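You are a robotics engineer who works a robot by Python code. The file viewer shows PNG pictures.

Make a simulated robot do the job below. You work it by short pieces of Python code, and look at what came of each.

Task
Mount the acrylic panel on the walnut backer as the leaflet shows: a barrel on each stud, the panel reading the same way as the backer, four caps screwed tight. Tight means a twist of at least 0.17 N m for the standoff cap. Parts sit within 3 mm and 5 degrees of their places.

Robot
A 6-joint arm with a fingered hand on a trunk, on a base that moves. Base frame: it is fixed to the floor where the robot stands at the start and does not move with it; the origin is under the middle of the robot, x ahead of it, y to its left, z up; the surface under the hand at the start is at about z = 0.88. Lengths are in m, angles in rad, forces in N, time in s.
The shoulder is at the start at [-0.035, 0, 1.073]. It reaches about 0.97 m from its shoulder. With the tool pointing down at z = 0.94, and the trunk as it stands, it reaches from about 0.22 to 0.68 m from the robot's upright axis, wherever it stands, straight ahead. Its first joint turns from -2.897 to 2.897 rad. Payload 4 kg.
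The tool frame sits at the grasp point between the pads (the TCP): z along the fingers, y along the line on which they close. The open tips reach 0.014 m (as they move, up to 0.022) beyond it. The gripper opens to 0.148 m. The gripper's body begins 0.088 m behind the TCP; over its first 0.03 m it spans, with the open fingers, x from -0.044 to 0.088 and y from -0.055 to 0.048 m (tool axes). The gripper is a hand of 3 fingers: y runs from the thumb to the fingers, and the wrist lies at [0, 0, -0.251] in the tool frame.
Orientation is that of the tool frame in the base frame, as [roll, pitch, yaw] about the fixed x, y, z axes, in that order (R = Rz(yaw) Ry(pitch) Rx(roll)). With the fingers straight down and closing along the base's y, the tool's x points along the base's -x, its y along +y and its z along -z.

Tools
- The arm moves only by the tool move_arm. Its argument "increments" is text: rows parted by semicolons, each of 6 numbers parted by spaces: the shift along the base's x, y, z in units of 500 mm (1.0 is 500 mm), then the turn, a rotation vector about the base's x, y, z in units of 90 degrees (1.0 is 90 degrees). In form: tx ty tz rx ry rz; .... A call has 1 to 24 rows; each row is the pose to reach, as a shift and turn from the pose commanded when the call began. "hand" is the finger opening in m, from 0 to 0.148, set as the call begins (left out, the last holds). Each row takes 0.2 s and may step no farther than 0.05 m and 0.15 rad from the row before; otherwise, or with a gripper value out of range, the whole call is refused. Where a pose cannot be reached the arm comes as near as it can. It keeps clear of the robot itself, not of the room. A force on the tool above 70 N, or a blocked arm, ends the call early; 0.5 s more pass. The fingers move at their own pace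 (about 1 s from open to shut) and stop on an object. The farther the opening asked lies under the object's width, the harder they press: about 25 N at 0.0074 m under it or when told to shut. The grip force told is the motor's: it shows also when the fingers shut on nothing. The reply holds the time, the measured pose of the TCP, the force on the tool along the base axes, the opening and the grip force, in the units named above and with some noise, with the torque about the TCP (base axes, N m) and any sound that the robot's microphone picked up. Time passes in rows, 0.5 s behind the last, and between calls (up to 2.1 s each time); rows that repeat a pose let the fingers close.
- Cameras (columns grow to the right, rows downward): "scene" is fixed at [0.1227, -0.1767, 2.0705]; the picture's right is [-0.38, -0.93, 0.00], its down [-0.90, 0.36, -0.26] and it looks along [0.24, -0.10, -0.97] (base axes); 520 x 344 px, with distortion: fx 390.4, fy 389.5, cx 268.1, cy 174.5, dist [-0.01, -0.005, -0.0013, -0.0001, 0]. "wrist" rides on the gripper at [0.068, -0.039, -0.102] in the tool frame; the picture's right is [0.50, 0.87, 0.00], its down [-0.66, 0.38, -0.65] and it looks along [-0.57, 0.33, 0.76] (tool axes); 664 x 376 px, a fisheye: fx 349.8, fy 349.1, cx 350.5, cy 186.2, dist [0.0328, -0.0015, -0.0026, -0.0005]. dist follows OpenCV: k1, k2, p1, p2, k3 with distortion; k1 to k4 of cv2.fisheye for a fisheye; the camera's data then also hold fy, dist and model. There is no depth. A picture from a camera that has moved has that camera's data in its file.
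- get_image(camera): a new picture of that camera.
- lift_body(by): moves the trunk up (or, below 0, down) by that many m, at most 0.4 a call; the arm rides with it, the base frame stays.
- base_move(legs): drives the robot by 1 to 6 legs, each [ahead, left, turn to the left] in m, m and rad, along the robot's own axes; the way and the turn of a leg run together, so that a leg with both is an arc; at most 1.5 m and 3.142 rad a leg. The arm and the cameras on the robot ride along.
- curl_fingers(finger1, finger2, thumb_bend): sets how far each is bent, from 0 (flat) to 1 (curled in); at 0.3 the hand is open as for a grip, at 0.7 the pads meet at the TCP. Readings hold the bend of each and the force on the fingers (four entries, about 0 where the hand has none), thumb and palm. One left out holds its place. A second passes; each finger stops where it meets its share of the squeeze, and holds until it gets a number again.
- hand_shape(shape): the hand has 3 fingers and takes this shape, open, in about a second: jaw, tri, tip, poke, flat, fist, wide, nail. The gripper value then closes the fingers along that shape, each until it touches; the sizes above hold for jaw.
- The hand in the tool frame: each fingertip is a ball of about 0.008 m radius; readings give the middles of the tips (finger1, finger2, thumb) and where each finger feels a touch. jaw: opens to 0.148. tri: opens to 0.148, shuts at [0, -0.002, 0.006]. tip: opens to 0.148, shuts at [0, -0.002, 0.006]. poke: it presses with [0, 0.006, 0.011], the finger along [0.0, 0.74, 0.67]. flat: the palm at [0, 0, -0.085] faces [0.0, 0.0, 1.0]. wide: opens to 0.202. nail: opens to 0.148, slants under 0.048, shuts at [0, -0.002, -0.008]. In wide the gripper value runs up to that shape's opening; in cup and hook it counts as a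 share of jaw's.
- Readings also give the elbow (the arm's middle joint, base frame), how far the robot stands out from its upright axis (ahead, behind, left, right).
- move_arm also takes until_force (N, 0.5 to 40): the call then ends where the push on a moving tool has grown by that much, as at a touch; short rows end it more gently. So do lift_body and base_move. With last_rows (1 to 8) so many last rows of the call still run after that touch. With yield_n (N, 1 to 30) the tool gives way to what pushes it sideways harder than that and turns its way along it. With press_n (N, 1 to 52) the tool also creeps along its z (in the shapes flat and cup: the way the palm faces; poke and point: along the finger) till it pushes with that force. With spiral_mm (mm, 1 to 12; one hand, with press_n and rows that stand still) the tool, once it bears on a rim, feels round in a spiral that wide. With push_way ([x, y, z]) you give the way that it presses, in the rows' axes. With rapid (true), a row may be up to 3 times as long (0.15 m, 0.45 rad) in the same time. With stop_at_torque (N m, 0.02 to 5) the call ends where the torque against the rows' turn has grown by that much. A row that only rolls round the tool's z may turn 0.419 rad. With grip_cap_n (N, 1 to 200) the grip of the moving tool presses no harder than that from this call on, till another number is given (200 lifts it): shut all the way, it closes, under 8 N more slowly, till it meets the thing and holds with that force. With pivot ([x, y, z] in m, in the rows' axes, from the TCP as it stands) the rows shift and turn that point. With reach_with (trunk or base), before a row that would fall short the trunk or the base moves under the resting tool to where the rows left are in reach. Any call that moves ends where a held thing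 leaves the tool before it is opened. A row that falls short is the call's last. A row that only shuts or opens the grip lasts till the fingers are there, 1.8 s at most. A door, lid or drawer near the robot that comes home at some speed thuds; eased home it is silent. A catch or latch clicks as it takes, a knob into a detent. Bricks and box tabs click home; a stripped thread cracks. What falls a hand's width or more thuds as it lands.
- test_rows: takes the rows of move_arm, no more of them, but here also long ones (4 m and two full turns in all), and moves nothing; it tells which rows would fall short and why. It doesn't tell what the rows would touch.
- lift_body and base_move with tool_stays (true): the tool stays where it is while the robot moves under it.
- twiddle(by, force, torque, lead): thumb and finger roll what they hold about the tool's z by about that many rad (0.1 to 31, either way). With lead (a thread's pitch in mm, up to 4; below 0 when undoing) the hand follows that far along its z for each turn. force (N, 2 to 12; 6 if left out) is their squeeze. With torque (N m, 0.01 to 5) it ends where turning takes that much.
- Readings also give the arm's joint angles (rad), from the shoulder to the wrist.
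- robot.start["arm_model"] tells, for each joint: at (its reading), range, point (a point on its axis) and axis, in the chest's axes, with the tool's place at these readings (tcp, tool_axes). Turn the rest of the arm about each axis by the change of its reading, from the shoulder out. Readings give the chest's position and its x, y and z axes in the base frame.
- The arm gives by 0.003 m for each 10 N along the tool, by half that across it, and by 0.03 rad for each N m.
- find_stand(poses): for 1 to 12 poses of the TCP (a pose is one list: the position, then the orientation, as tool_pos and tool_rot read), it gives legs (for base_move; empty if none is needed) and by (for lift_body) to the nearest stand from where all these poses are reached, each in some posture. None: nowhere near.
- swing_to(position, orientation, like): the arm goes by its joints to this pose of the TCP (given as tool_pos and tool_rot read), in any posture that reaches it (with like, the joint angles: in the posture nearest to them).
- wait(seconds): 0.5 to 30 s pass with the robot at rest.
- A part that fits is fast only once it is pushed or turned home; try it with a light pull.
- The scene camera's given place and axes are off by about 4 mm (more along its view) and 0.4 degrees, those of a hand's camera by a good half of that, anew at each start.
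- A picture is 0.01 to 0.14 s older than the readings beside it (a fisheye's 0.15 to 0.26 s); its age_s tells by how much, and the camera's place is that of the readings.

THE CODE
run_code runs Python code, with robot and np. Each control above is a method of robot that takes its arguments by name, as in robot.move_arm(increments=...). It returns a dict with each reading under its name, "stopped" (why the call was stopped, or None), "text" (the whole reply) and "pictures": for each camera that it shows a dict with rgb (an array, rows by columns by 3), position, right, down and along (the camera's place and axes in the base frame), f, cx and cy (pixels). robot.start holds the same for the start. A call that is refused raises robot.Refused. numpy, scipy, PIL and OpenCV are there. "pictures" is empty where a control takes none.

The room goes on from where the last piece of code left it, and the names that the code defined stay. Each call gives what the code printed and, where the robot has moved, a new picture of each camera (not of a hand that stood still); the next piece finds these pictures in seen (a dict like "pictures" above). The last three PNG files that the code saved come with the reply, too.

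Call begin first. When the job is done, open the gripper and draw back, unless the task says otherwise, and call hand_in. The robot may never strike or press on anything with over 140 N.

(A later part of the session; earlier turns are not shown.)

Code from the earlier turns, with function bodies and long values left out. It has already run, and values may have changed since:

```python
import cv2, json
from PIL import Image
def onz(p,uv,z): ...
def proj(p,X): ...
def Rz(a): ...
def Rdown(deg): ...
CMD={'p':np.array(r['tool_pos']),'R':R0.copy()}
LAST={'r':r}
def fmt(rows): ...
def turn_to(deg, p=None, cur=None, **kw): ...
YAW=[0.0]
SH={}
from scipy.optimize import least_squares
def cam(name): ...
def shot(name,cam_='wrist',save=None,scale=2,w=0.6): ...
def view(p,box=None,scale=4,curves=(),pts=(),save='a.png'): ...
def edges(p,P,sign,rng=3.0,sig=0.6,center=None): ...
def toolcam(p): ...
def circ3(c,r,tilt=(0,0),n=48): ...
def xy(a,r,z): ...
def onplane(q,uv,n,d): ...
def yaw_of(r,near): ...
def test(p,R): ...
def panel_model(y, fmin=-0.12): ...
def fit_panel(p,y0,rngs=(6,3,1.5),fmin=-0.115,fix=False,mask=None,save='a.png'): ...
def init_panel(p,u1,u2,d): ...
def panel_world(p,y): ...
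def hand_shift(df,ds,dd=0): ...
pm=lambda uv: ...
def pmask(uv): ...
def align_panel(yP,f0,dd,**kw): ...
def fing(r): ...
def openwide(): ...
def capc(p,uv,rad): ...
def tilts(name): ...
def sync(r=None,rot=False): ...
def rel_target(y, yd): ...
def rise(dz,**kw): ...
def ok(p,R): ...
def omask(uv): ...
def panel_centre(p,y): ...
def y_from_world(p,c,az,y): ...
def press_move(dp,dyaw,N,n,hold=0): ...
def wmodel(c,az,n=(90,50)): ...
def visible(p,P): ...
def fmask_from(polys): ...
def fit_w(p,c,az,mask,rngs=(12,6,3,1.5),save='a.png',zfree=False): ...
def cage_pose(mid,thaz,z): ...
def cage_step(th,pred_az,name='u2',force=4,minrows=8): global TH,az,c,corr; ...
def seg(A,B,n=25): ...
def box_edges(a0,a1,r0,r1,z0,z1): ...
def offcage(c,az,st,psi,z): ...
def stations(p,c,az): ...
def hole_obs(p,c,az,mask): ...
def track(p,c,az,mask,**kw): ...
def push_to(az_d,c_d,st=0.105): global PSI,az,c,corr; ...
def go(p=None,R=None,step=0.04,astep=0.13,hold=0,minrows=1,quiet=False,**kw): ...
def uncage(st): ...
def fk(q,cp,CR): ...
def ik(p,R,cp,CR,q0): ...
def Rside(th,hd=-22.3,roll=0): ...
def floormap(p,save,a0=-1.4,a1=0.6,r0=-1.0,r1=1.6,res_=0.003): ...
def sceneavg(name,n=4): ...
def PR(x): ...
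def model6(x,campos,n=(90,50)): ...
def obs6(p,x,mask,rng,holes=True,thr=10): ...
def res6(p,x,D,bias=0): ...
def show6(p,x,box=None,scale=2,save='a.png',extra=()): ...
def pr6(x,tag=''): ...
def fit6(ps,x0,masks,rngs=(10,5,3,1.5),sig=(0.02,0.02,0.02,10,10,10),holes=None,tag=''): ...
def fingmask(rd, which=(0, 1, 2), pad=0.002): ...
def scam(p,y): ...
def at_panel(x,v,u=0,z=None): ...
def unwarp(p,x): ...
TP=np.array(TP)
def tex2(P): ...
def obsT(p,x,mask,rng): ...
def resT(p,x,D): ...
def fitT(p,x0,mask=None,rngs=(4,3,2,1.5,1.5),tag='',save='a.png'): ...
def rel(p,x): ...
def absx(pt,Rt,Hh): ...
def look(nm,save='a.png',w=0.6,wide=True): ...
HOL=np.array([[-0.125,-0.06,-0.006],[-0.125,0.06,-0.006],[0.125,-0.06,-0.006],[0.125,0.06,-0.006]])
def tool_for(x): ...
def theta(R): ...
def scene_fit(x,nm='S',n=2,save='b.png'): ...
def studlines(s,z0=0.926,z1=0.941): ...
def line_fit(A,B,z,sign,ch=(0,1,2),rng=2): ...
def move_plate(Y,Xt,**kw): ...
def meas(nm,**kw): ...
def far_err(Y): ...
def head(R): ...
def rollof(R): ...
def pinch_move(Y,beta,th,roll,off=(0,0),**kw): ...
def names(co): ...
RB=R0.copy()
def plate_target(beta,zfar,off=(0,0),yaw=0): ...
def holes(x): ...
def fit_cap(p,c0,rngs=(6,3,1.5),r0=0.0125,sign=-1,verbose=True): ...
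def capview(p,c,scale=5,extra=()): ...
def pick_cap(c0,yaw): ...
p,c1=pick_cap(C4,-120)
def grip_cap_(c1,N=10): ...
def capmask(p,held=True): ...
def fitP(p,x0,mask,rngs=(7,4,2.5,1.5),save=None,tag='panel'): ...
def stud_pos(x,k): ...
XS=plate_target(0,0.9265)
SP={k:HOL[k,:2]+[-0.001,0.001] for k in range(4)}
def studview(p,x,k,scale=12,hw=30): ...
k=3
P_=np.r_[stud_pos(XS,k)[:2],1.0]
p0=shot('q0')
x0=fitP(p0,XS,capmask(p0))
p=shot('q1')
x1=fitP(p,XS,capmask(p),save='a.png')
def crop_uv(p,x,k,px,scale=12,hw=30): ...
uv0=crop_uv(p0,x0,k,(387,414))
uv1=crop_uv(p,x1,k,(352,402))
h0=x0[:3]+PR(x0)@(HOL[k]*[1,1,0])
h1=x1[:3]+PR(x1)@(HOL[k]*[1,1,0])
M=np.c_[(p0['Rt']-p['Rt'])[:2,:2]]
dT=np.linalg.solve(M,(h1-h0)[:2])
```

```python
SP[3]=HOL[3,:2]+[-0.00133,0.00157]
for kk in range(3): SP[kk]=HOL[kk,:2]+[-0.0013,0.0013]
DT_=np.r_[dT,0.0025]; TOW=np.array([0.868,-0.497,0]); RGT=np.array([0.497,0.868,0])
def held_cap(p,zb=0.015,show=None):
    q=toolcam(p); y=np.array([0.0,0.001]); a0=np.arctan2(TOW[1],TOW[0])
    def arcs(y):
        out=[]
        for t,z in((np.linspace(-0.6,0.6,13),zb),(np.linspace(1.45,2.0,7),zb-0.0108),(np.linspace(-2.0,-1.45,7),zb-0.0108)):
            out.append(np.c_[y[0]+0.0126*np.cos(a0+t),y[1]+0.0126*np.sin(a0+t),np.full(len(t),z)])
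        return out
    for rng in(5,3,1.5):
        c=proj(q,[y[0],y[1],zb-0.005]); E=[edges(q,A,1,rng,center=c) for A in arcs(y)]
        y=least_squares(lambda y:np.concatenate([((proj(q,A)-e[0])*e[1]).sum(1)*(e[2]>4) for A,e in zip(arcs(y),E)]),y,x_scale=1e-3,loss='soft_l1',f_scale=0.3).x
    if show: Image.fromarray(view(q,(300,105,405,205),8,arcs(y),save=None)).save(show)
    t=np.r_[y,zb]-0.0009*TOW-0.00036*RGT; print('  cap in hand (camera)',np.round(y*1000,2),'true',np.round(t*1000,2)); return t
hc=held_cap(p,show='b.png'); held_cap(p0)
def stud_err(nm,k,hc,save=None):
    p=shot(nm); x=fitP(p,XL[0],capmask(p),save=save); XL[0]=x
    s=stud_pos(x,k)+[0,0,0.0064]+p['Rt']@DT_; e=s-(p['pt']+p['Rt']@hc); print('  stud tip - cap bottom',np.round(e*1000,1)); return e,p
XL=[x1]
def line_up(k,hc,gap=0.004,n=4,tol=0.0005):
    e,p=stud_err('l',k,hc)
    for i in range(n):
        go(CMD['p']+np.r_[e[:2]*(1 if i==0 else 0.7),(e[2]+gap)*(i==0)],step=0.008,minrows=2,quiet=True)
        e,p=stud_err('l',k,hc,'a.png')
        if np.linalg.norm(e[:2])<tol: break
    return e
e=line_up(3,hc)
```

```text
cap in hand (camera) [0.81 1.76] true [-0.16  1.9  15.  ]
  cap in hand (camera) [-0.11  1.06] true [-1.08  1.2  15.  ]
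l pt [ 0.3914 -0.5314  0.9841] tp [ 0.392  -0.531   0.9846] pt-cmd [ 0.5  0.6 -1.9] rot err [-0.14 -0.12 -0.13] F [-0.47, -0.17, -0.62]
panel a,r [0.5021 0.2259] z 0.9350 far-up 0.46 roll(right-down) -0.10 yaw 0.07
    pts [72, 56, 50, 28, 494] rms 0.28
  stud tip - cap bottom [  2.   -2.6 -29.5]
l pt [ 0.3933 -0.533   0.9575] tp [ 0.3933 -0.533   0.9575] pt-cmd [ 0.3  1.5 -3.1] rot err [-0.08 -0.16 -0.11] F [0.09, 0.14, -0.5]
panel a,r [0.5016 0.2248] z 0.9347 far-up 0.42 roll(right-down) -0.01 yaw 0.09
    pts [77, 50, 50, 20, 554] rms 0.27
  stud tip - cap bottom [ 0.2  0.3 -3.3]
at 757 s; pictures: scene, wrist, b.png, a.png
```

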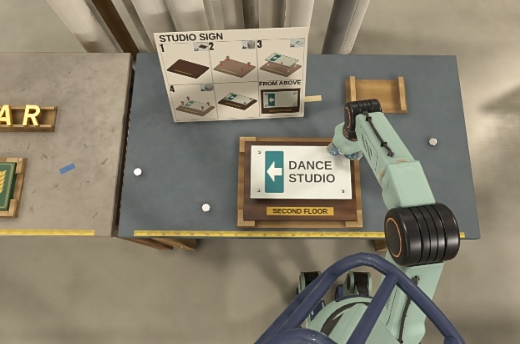

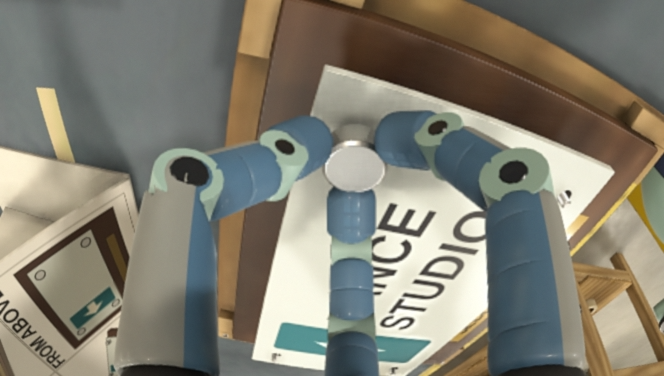

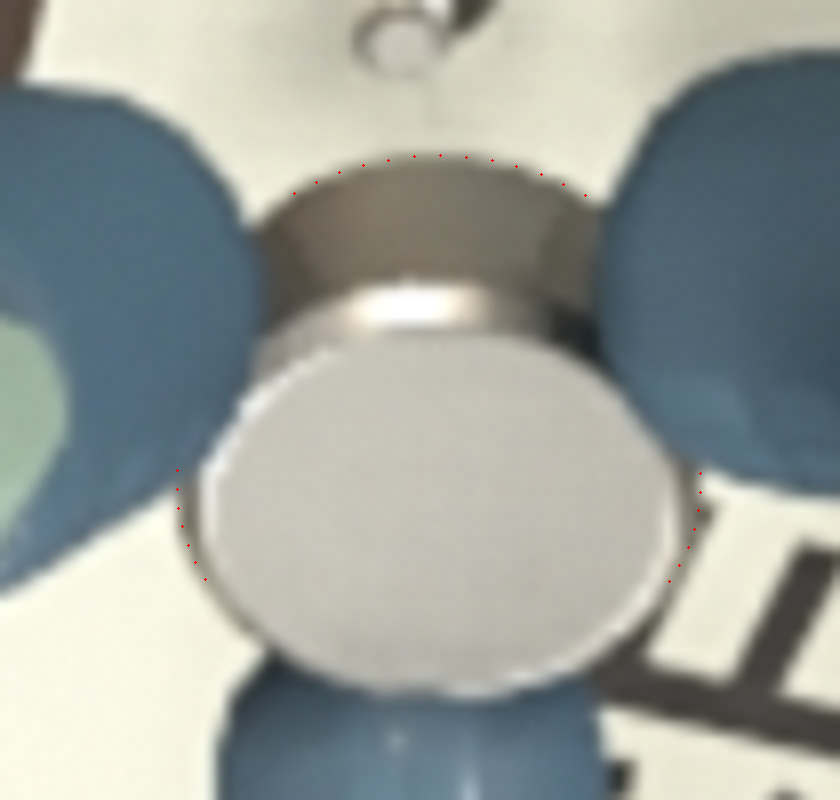

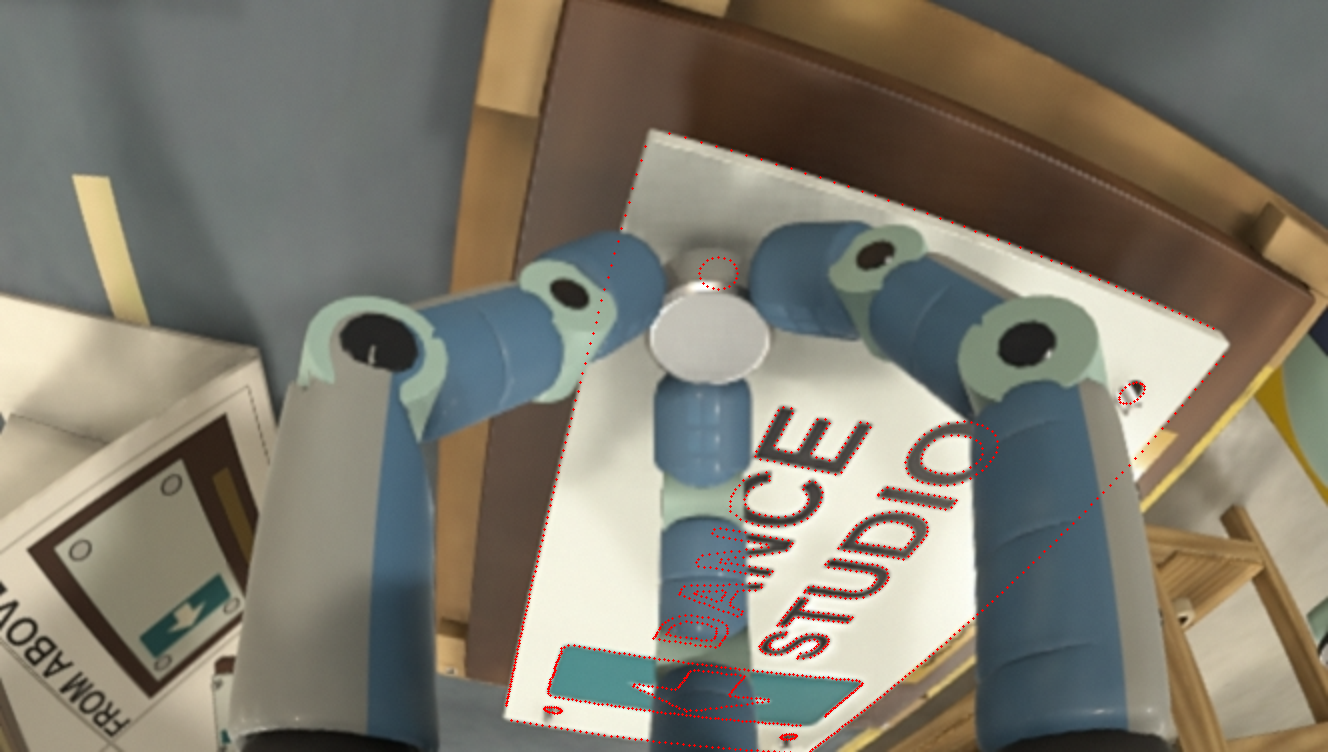

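```python
hc2=held_cap(cam('l'),show='b.png')
d=CMD['R']@(hc2-hc)
if np.linalg.norm(d)>0.0005: hc=hc2; e=line_up(3,hc,gap=0.003)
r=go(CMD['p']+[0,0,-0.012],step=0.001,until_force=3); fing(r)
e,p=stud_err('d1',3,hc,'a.png'); held_cap(p,show='b.png'); fing(p['rd']); print(p['rd']['wrist_torque'])
```

```text
cap in hand (camera) [ 3.37 -0.34] true [ 2.41 -0.2  15.  ]
l pt [ 0.3933 -0.533   0.9575] tp [ 0.3933 -0.533   0.9575] pt-cmd [ 0.3  1.5 -3.1] rot err [-0.08 -0.16 -0.11] F [0.11, -0.06, -0.1]
panel a,r [0.5017 0.2248] z 0.9346 far-up 0.42 roll(right-down) -0.01 yaw 0.09
    pts [77, 50, 50, 19, 561] rms 0.26
  stud tip - cap bottom [-0.1  3.6 -3.4]
l pt [ 0.3923 -0.5307  0.9576] tp [ 0.3928 -0.5313  0.9585] pt-cmd [-0.6  0.3 -2.5] rot err [-0.11 -0.11 -0.12] F [-0.16, 0.33, -0.54]
panel a,r [0.5014 0.2257] z 0.9352 far-up 0.39 roll(right-down) -0.06 yaw 0.08
    pts [76, 52, 50, 19, 554] rms 0.27
  stud tip - cap bottom [ 0.3  0.5 -3. ]
l pt [ 0.3933 -0.5298  0.9583] tp [ 0.3923 -0.5301  0.9588] pt-cmd [ 0.2  0.8 -1.8] rot err [-0.14 -0.09 -0.12] F [-0.01, 0.17, -0.13]
panel a,r [0.502  0.2256] z 0.9350 far-up 0.40 roll(right-down) -0.10 yaw 0.09
    pts [76, 52, 50, 21, 546] rms 0.27
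  stud tip - cap bottom [-0.  -0.4 -3.8]
t763 pos [0.3929, -0.5281, 0.9536] yaw 54.9 z [ 0.002 -0.001 -1.   ] F [-0.7, -0.2, 0.6] T [0.0, -0.05, -0.02] gap 0.0223 gf 10.0 q7 -2.765 stop: stopped in row 9: the force on the tool changed by as much as was asked; the commanded pose now lies on the row's line, as far along as the tool got []
 bend [0.65, 0.65, 0.65] ff [9.3, 8.3, 0.1, 0.1, 7.7, 0.1] F [-0.7, -0.2, 0.6] tips [[0.0165, 0.0091, 0.0047], [-0.016, 0.0093, 0.0052], [-0.0007, -0.0164, 0.0049]] touch [[0.0105, 0.006, 0.0051], [-0.0104, 0.0072, 0.0036], [0.0003, -0.0114, 0.0048]] stopped in row 9: the force on the tool changed by as much as was asked; the commanded pose now lies on the row's line, as far along as the tool got
d1 pt [ 0.393  -0.5283  0.9536] tp [ 0.3929 -0.5281  0.9536] pt-cmd [ 0.1 -0.2  0. ] rot err [-0.07 -0.15 -0.14] F [-0.1, 0.42, 0.54]
panel a,r [0.5013 0.2243] z 0.9358 far-up 0.41 roll(right-down) -0.01 yaw 0.06
    pts [77, 48, 50, 20, 546] rms 0.28
  stud tip - cap bottom [ 0.  -0.6  1.5]
  cap in hand (camera) [ 2.19 -0.45] true [ 1.23 -0.32 15.  ]
 bend [0.65, 0.65, 0.65] ff [9.2, 8.3, 0.0, 0.1, 7.8, 0.0] F [-0.1, 0.42, 0.54] tips [[0.0165, 0.0091, 0.0047], [-0.016, 0.0093, 0.0052], [-0.0007, -0.0164, 0.0049]] touch [[0.0112, 0.0059, 0.0048], [-0.0113, 0.007, 0.0034], [-0.0007, -0.0108, 0.0046]] None
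[-0.02, 0.03, -0.01]
at 764 s; pictures: scene, wrist, a.png, b.png
```

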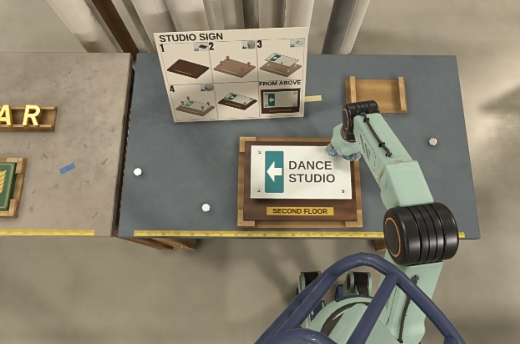

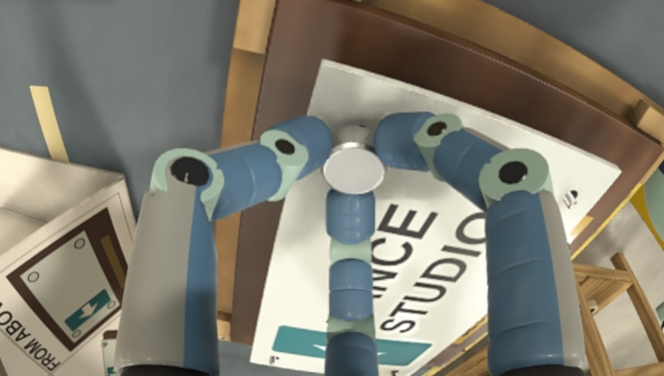

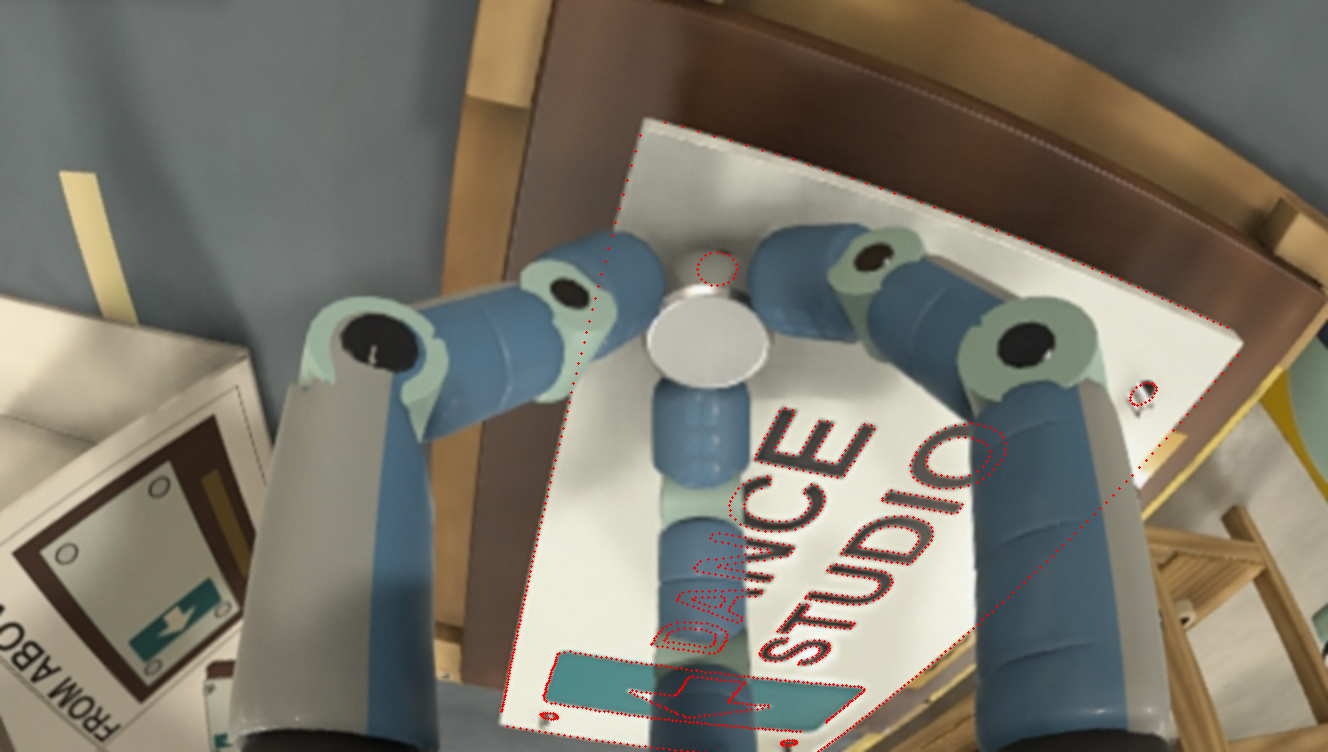

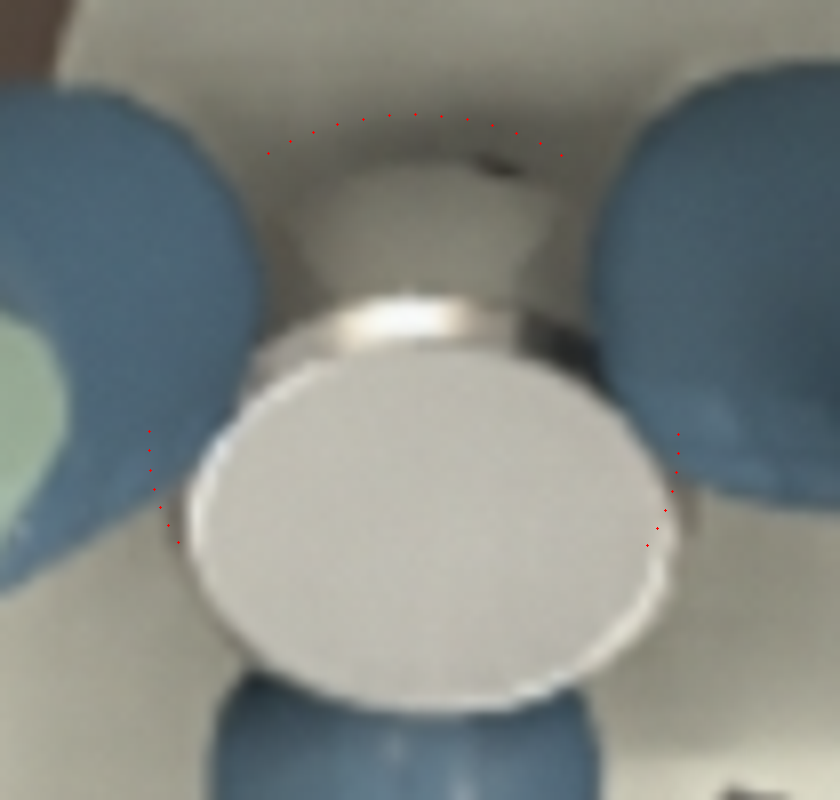

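```python
go(CMD['p']+[0,0,0.030],step=0.006,quiet=True)
p=shot('q2'); hc=held_cap(p,show='b.png')
assert np.linalg.norm(hc[:2]-[-0.0002,0.0019])<0.0015
e=line_up(3,hc,gap=0.003)
r=go(CMD['p']+[0,0,-0.012],step=0.001,until_force=3); fing(r)
e,p=stud_err('d1',3,hc,'a.png'); fing(p['rd']); print(p['rd']['wrist_torque'])
Image.fromarray(np.hstack([view(toolcam(SH[n]),(300,105,405,205),8,save=None) for n in('q2','d1')])).save('c.png')
```

```text
q2 pt [ 0.3926 -0.5291  0.9824] tp [ 0.3921 -0.5292  0.9827] pt-cmd [-0.3 -1.  -1.2] rot err [-0.1  -0.08 -0.12] F [-0.21, 0.14, -0.34]
  cap in hand (camera) [-0.02  1.52] true [-0.98  1.65 15.  ]
l pt [ 0.3926 -0.5291  0.9824] tp [ 0.3921 -0.5292  0.9827] pt-cmd [-0.3 -1.  -1.2] rot err [-0.1  -0.08 -0.12] F [-0.26, 0.3, -0.58]
panel a,r [0.5014 0.2251] z 0.9348 far-up 0.41 roll(right-down) -0.07 yaw 0.08
    pts [73, 56, 50, 30, 494] rms 0.27
  stud tip - cap bottom [ -0.2  -4.3 -28.1]
l pt [ 0.3921 -0.5336  0.9566] tp [ 0.3919 -0.5336  0.9569] pt-cmd [-0.6 -1.2 -1.8] rot err [-0.08 -0.12 -0.13] F [-0.1, 0.3, -0.85]
panel a,r [0.5015 0.2257] z 0.9352 far-up 0.38 roll(right-down) -0.03 yaw 0.08
    pts [77, 49, 50, 21, 548] rms 0.26
  stud tip - cap bottom [ 0.2 -0.4 -2. ]
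t771 pos [0.3921, -0.5332, 0.9487] yaw 54.9 z [ 0.002 -0.001 -1.   ] F [-0.1, 0.2, 1.2] T [0.01, -0.01, -0.02] gap 0.0221 gf 10.3 q7 -2.772 stop: stopped in row 12: the force on the tool changed by as much as was asked; the commanded pose now lies on the row's line, as far along as the tool got []
 bend [0.65, 0.65, 0.65] ff [9.3, 8.0, 0.0, 0.1, 8.1, 0.0] F [-0.1, 0.2, 1.2] tips [[0.0165, 0.0091, 0.0047], [-0.0148, 0.0077, 0.0047], [0.0001, -0.0151, 0.0047]] touch [[0.0112, 0.0054, 0.0053], [-0.0105, 0.0077, 0.0035], [0.0003, -0.0107, 0.0045]] stopped in row 12: the force on the tool changed by as much as was asked; the commanded pose now lies on the row's line, as far along as the tool got
d1 pt [ 0.3921 -0.5338  0.9489] tp [ 0.392  -0.5334  0.9488] pt-cmd [-0.  -0.6  0.2] rot err [-0.08 -0.08 -0.12] F [-0.07, 0.41, 0.7]
panel a,r [0.5015 0.2262] z 0.9348 far-up 0.35 roll(right-down) -0.04 yaw 0.07
    pts [77, 44, 49, 9, 552] rms 0.26
  stud tip - cap bottom [ 0.  -0.7  5.2]
 bend [0.65, 0.65, 0.65] ff [8.8, 8.9, 0.0, 0.0, 7.8, 0.0] F [-0.07, 0.41, 0.7] tips [[0.0165, 0.0091, 0.0047], [-0.0158, 0.0085, 0.005], [0.0001, -0.0151, 0.0047]] touch [[0.0112, 0.0062, 0.0035], [-0.0109, 0.0068, 0.0048], [-0.0004, -0.0113, 0.0046]] None
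[0.03, -0.03, 0.0]
at 772 s; pictures: scene, wrist, b.png, a.png, c.png
```

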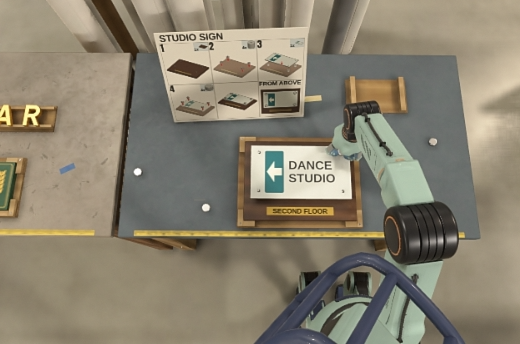

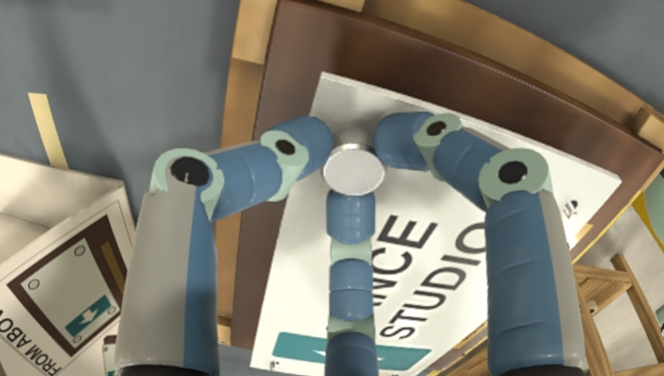

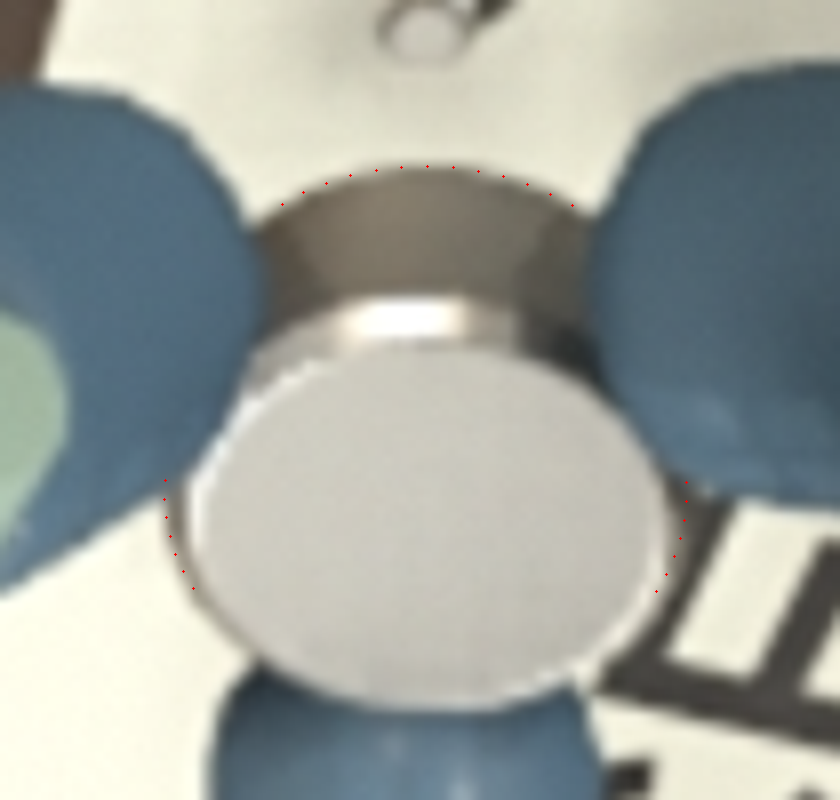

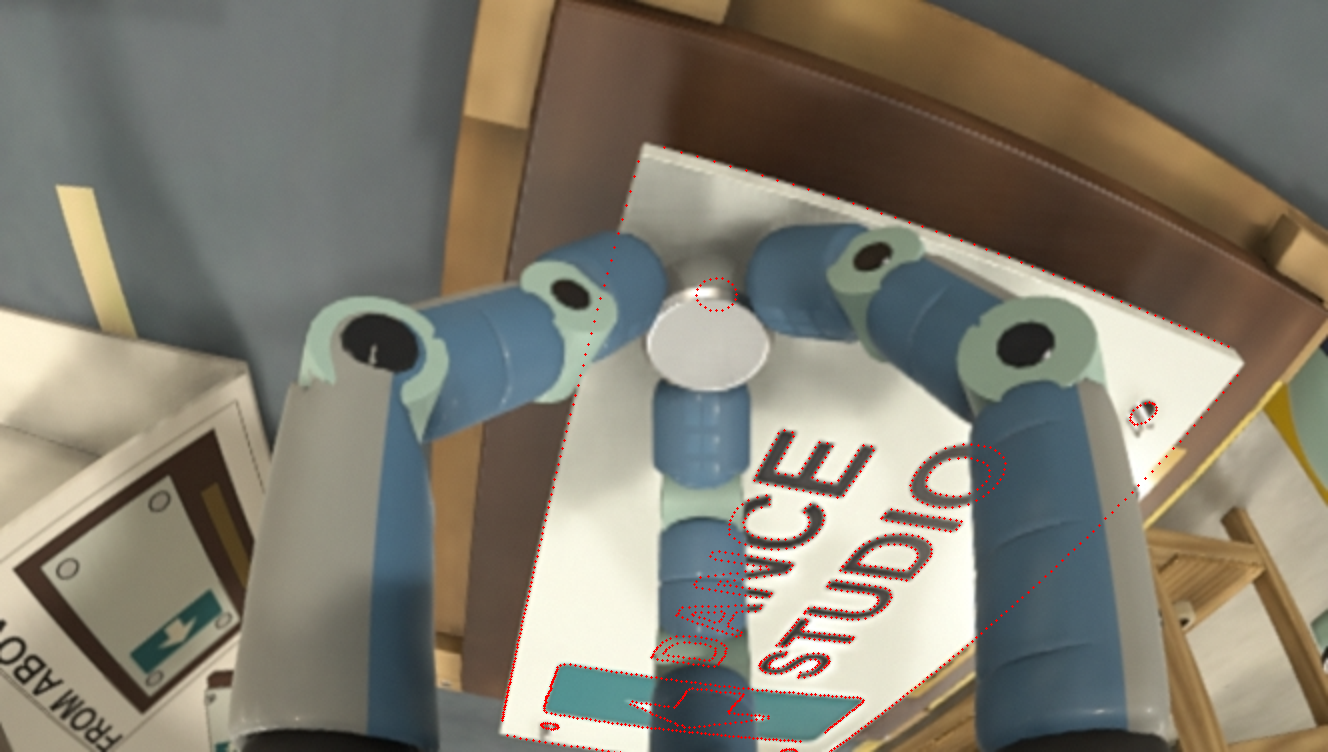

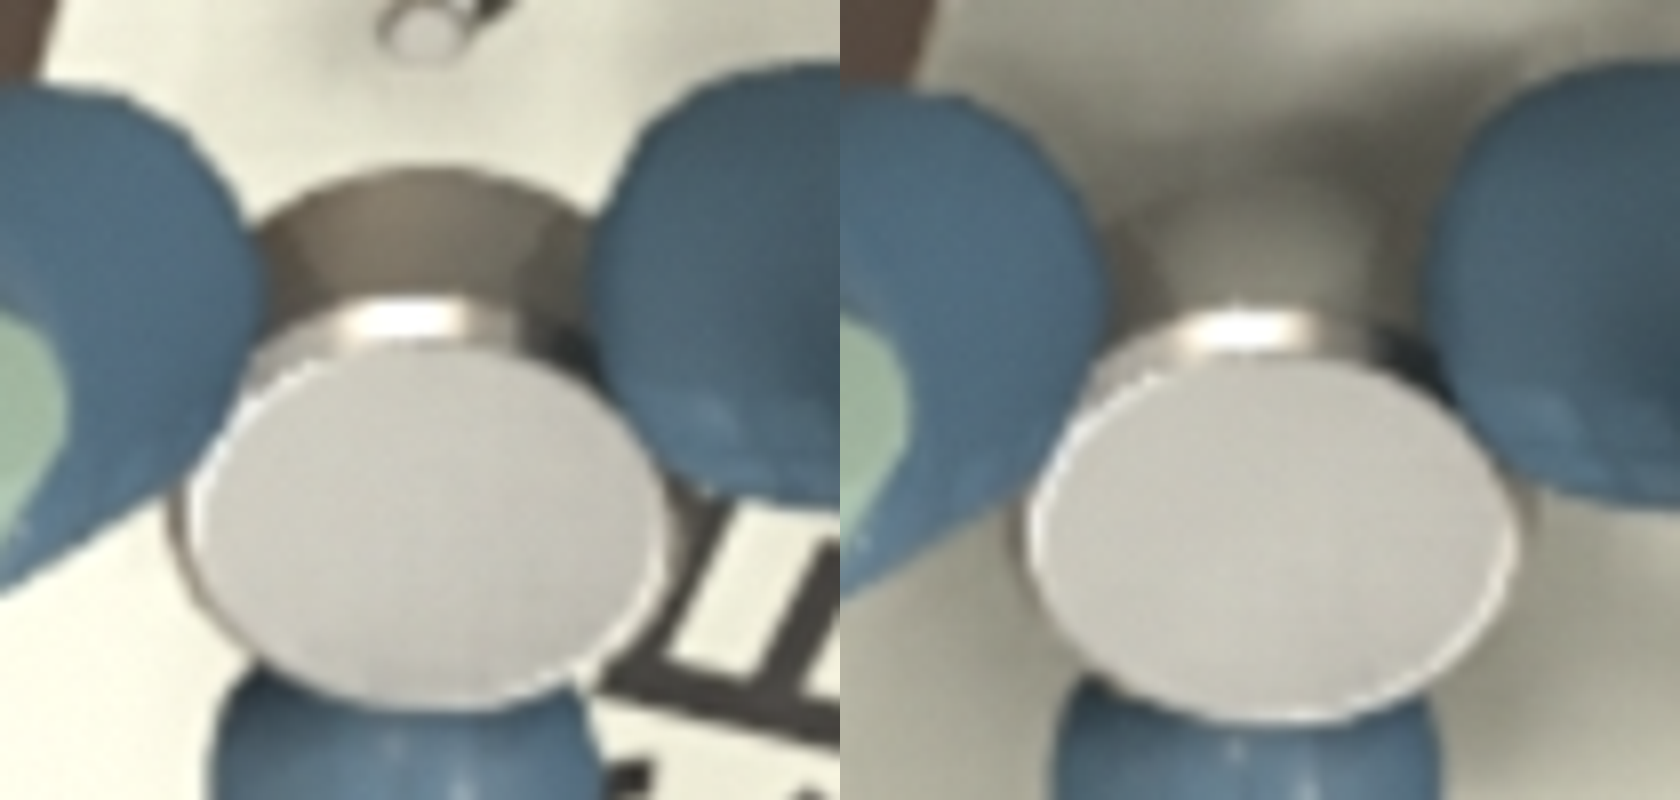

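```python
def screw(deg,tq=0.12,press=2.5,step=0.13,piv=None,**kw):
    # clockwise from above by deg (<=170)
    n=max(1,int(np.ceil(np.radians(abs(deg))/step))); o=CMD['R']@(np.zeros(3) if piv is None else piv*[1,1,0]); rows=[]
    for i in range(1,n+1):
        a=-np.radians(deg)*i/n; rows.append((o-Rz(a)@o,np.array([0,0,a])))
    if n<=22: rows+= [rows[-1]]*2
    args=dict(kw)
    if tq: args['stop_at_torque']=tq
    if press: args['press_n']=press
    r=robot.move_arm(increments=fmt(rows),**args); LAST['r']=r
    y=yaw_of(r,YAW[0]-deg/2); done=YAW[0]-y
    if r['stopped'] or 'out of reach' in r['text']: YAW[0]=y; sync(r)
    else: YAW[0]-=deg; CMD['p']=CMD['p']+rows[-1][0]; CMD['p'][2]=r['tool_pos'][2] if press else CMD['p'][2]
    CMD['R']=Rdown(YAW[0])
    print('t%.0f turned %.1f yaw %.1f'%(r['t'],done,y),'pos',r['tool_pos'],'F',r.get('mean force',r['wrist_force']),'T',r['wrist_torque'],'gap',r['finger_gap'],'gf',r['gripper_force'],'ff',r['finger forces'],'q7',r['joint angles'][-1],r['stopped'],[(k,r[k]) for k in r if 'sound' in k or 'heard' in k or 'micro' in k])
    if 'out of reach' in r['text']: print(r['text'])
    return r
r=screw(60,piv=hc); print(r['text'])
if not r['stopped']: r=screw(90,piv=hc)
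p=shot('w1'); view(toolcam(p),(270,85,435,225),7,save='a.png');
```

```text
t774 turned 60.0 yaw -5.0 pos [0.3909, -0.5329, 0.9484] F [1.42, -0.62, 1.97] T [-0.02, -0.04, 0.03] gap 0.0221 gf 9.6 ff [7.5, 8.9, 0.0, 0.0, 8.2, 0.0] q7 -1.73 None []
t: 773.9
tool_pos: [0.3909, -0.5329, 0.9484]
tool_rot: [-3.141, 0.001, 3.055]
wrist_force: [3.2, -1.5, 0.9]
mean force: [1.42, -0.62, 1.97]
wrist_torque: [-0.02, -0.04, 0.03]
finger_gap: 0.0221
gripper_force: 9.6
shape: tip
bend: [0.65, 0.65, 0.65]
finger forces: [7.5, 8.9, 0.0, 0.0, 8.2, 0.0]
fingertips: [[0.0152, 0.0092, 0.005], [-0.0158, 0.0085, 0.005], [0.0001, -0.0151, 0.0047]]
touch: [[0.0121, 0.0065, 0.0049], [-0.0116, 0.0072, 0.004], [0.0, -0.0109, 0.0044]]
joint angles: [-0.126, 0.351, 0.0, 1.703, -0.028, 0.918, -1.73]
elbow: [0.1016, -0.4589, 1.3807]
joints allow a turn about the tool's z of: [4.712, -1.222]
trunk travel left (down, up): [-0.225, 0.092]
robot x, y, heading: [-0.0805, -0.4079, -0.384]
stands out: [0.53, 0.302, 0.356, 0.26]
chest position: [-0.1342, -0.3853, 1.0774]
chest axes: [[0.9129, -0.3717, -0.1688], [0.3771, 0.9262, 0.0], [0.1563, -0.0637, 0.9857]]
t777 turned 90.1 yaw -95.1 pos [0.3908, -0.5317, 0.947] F [-0.17, -2.62, 1.59] T [0.01, -0.02, 0.02] gap 0.0232 gf 10.2 ff [7.7, 9.5, 0.1, 0.0, 8.5, 0.0] q7 -0.15 None []
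w1 pt [ 0.3904 -0.532   0.9473] tp [ 0.3908 -0.5317  0.9471] pt-cmd [ 0.7 -1.7  0.3] rot err [ 0.08  0.11 -0.18] F [-0.28, -3.41, 2.69]
at 778 s; pictures: scene, wrist, a.png
```

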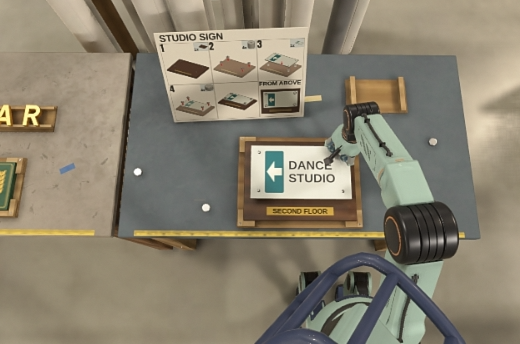

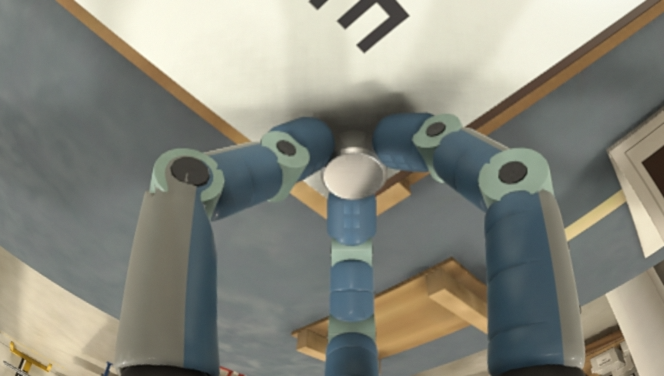

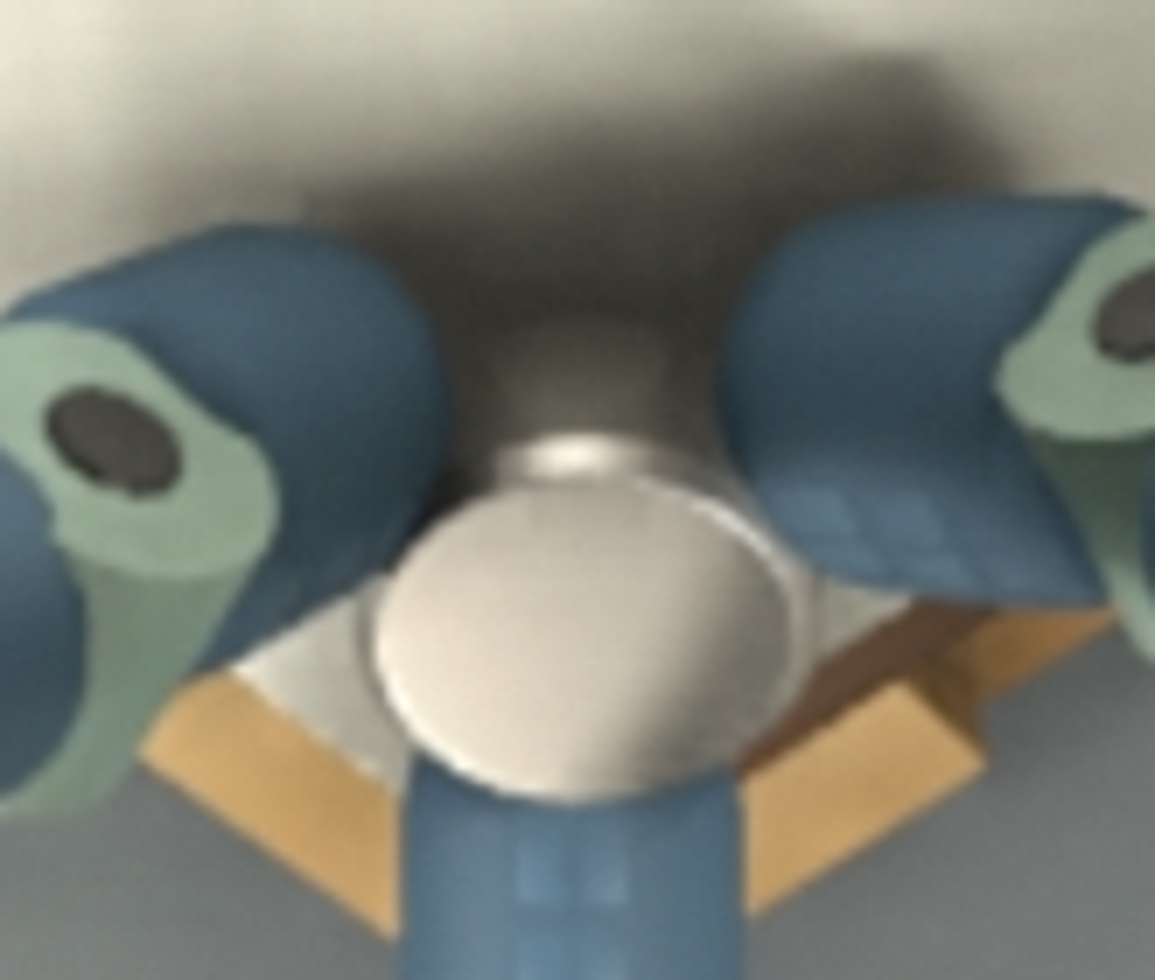

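```python
go(hand=0.036,hold=4,quiet=True)
go(CMD['p']+[0,0,0.003],quiet=True)
turn_to(55,astep=0.38)
e,p=stud_err('w2',3,np.array([0,0,0.015]))
x=XL[0]; s=stud_pos(x,3)
def capmodel(s,gap): return [circ3(s+[0,0,gap],0.0126,n=36),circ3(s+[0,0,gap+0.0108],0.0126,n=36),circ3(s+[0,0,gap+0.012],0.0114,n=36)]
Image.fromarray(np.hstack([view(p,(300,105,405,205),8,save=None),view(p,(300,105,405,205),8,capmodel(s,0.0),save=None)])).save('a.png')
```

```text
t783 pos [0.3919, -0.5313, 0.9491] yaw 55.4 z [ 0.005 -0.003 -1.   ] F [-0.6, -0.8, 0.4] T [0.0, -0.01, -0.02] gap 0.0371 gf 0.1 q7 -2.777 stop: None []
w2 pt [ 0.3919 -0.5311  0.9495] tp [ 0.392  -0.5312  0.9492] pt-cmd [ 2.2 -0.7 -0.5] rot err [-0.14 -0.27  0.13] F [-0.19, -0.11, 0.17]
panel a,r [0.5025 0.2254] z 0.9350 far-up 0.34 roll(right-down) -0.03 yaw 0.03
    pts [80, 46, 44, 12, 553] rms 0.26
  stud tip - cap bottom [ 0.5 -1.3  4.8]
at 784 s; pictures: scene, wrist, a.png
```

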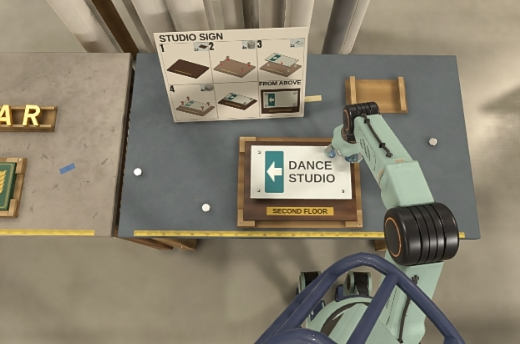

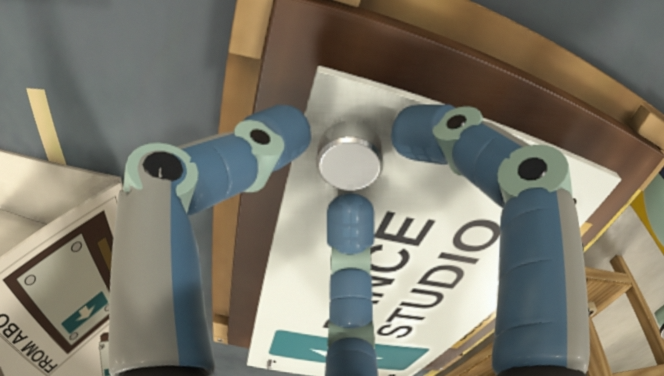

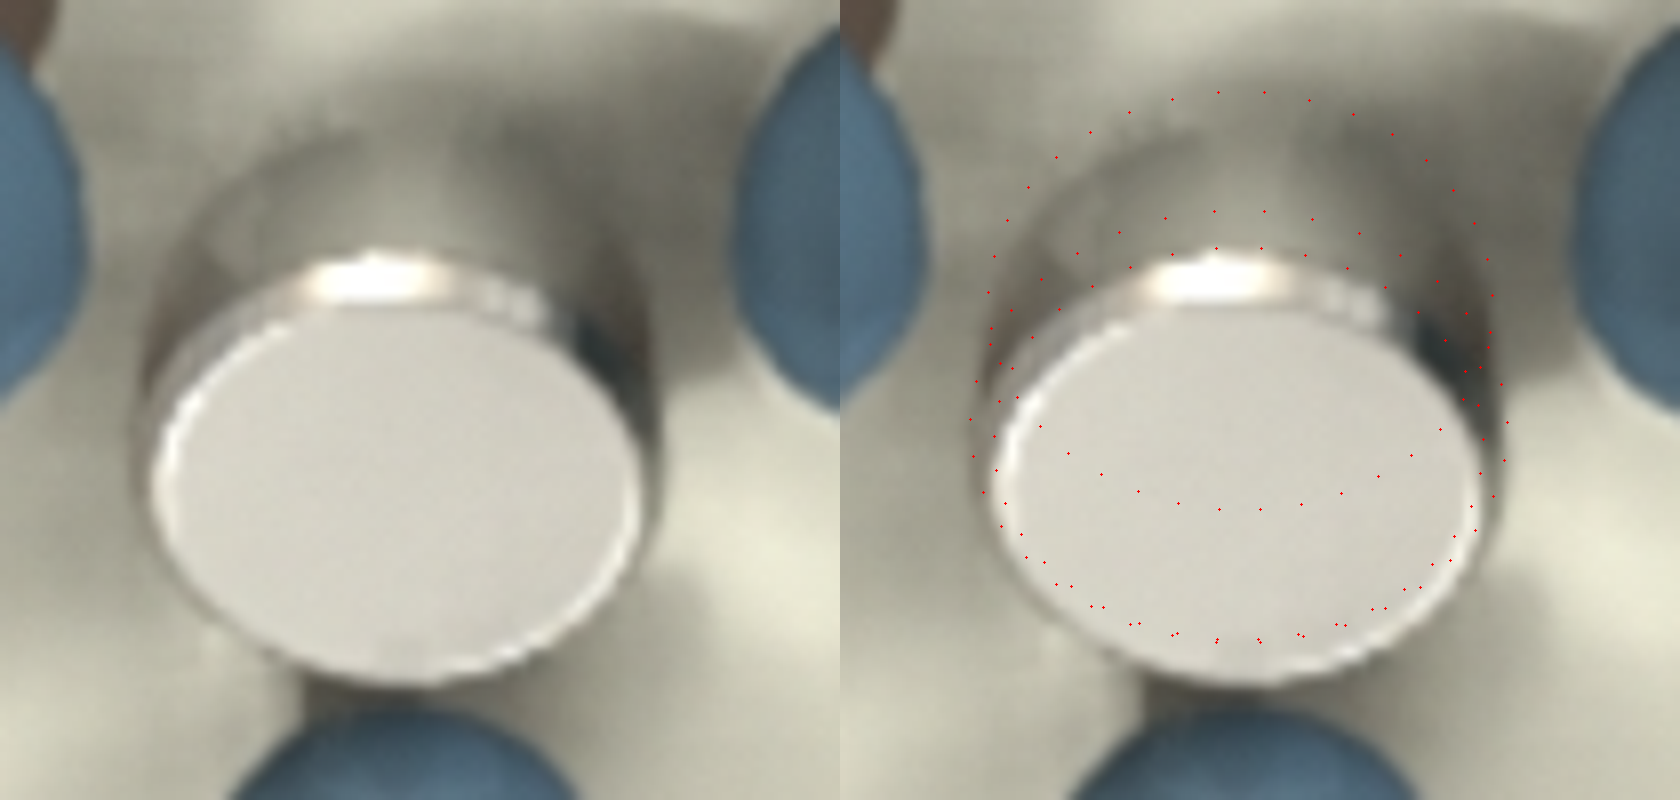

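```python
def cap_gap(p,x,k,g0=0.002):
    s=stud_pos(x,k); d=(s-p['position'])[:2]; a0=np.arctan2(d[1],d[0]); t=a0+np.linspace(-1.5,1.5,25); rt=np.array([-d[1],d[0],0])/np.linalg.norm(d); g=np.array([g0,0])
    M=lambda g:s+g[1]*rt+np.c_[0.0113*np.cos(t),0.0113*np.sin(t),np.full(25,g[0]+0.0125)]
    for rng in(5,3,1.5):
        e=edges(p,M(g),-1,rng,center=proj(p,s+[0,0,g[0]+0.0125]))
        so=least_squares(lambda g:((proj(p,M(g))-e[0])*e[1]).sum(1),g,x_scale=1e-3,loss='soft_l1',f_scale=0.3); g=so.x
    print('  gap %.2f side %.2f med %.2f'%(g[0]*1000,g[1]*1000,np.median(np.abs(so.fun)))); return g[0]
def centre_open(k,gap,n=3):
    # tool axis over the stud, tips 'gap' above the panel
    for i in range(n):
        e,p=stud_err('w',k,np.array([0,0,0.015])); dz=e[2]-0.0064+gap
        if np.linalg.norm(e[:2])<0.0007 and abs(dz)<0.0008 or i==n-1: break
        go(CMD['p']+np.r_[e[:2],dz]*0.8,minrows=2,quiet=True)
    return p
def stroke(N=10,tq=0.12,lead=0.001,total=300,step=0.2):
    r=go(hand=0.0,grip_cap_n=N,hold=6,quiet=True); fing(r)
    for part in(total/2,total/2):
        n=int(np.ceil(np.radians(part)/step)); rows=[(np.array([0,0,-lead*part/360*i/n]),np.array([0,0,-np.radians(part)*i/n])) for i in range(1,n+1)]
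        r=robot.move_arm(increments=fmt(rows+[rows[-1]]*2),stop_at_torque=tq); LAST['r']=r
        y=yaw_of(r,YAW[0]-part/2); done=YAW[0]-y
        if r['stopped'] or 'out of reach' in r['text']: YAW[0]=y; sync(r)
        else: YAW[0]-=part; CMD['p']=CMD['p']+rows[-1][0]
        CMD['R']=Rdown(YAW[0])
        print('t%.0f turned %.1f yaw %.1f'%(r['t'],done,y),'pos',r['tool_pos'],'F',r.get('mean force',r['wrist_force']),'T',r['wrist_torque'],'gf',r['gripper_force'],'q7',r['joint angles'][-1],r['stopped'],[l for l in r['text'].split('\n') if any(w in l for w in('sound','heard','crack','click','reach'))])
        if r['stopped']: return True
    return False
def rewind(y0):
    go(hand=0.036,hold=4,quiet=True); go(CMD['p']+[0,0,0.001],quiet=True); turn_to(y0,astep=0.38,quiet=True)
g=cap_gap(p,x,3)
p=centre_open(3,max(0.001,g-0.001))
tight=stroke()
if not tight:
    rewind(55); e,p=stud_err('w',3,np.array([0,0,0.015])); g=cap_gap(p,XL[0],3)
    Image.fromarray(np.hstack([view(p,(300,105,405,205),8,save=None),view(p,(300,105,405,205),8,capmodel(stud_pos(XL[0],3),0.0),save=None)])).save('a.png')
```

```text
gap 2.56 side 0.17 med 0.32
w pt [ 0.392  -0.5311  0.9495] tp [ 0.392  -0.5313  0.9492] pt-cmd [ 2.2 -0.8 -0.5] rot err [-0.14 -0.27  0.12] F [0.14, 0.41, -0.06]
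panel a,r [0.5024 0.2255] z 0.9349 far-up 0.35 roll(right-down) -0.04 yaw 0.08
    pts [80, 46, 44, 12, 552] rms 0.27
  stud tip - cap bottom [ 0.5 -1.3  4.8]
w pt [ 0.3919 -0.5319  0.9504] tp [ 0.3916 -0.5324  0.9506] pt-cmd [ 1.8 -0.6  0.4] rot err [-0.11 -0.32  0.02] F [0.12, -0.08, 0.07]
panel a,r [0.5019 0.2251] z 0.9359 far-up 0.38 roll(right-down) -0.00 yaw 0.01
    pts [80, 46, 42, 11, 550] rms 0.27
  stud tip - cap bottom [-0.1  0.1  4.8]
 bend [0.65, 0.65, 0.64] ff [7.9, 8.5, 0.1, 0.0, 7.3, 0.0] F [-0.26, 0.57, 0.01] tips [[0.0158, 0.0087, 0.0048], [-0.0149, 0.0083, 0.0049], [0.0001, -0.0181, 0.0056]] touch [[0.0112, 0.0058, 0.004], [-0.0102, 0.0061, 0.0042], [0.0004, -0.013, 0.0038]] None
t792 turned 149.9 yaw -94.9 pos [0.3912, -0.5329, 0.9488] F [2.38, -1.13, -2.23] T [0.0, -0.03, 0.0] gf 10.0 q7 -0.155 None []
t795 turned 150.0 yaw -245.0 pos [0.3902, -0.5304, 0.9487] F [0.49, -0.39, 0.16] T [0.03, -0.02, 0.04] gf 6.8 q7 2.463 None []
w pt [ 0.3919 -0.5321  0.9499] tp [ 0.3928 -0.532   0.9503] pt-cmd [ 1.7 -0.7 -0.3] rot err [ 0.09  0.16 -0.24] F [0.12, -0.06, 0.12]
panel a,r [0.5021 0.225 ] z 0.9352 far-up 0.33 roll(right-down) -0.10 yaw -0.07
    pts [81, 46, 40, 12, 561] rms 0.26
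  stud tip - cap bottom [0.2 0.1 4.8]
  gap 1.75 side 0.23 med 0.21
at 802 s; pictures: scene, wrist, a.png
```

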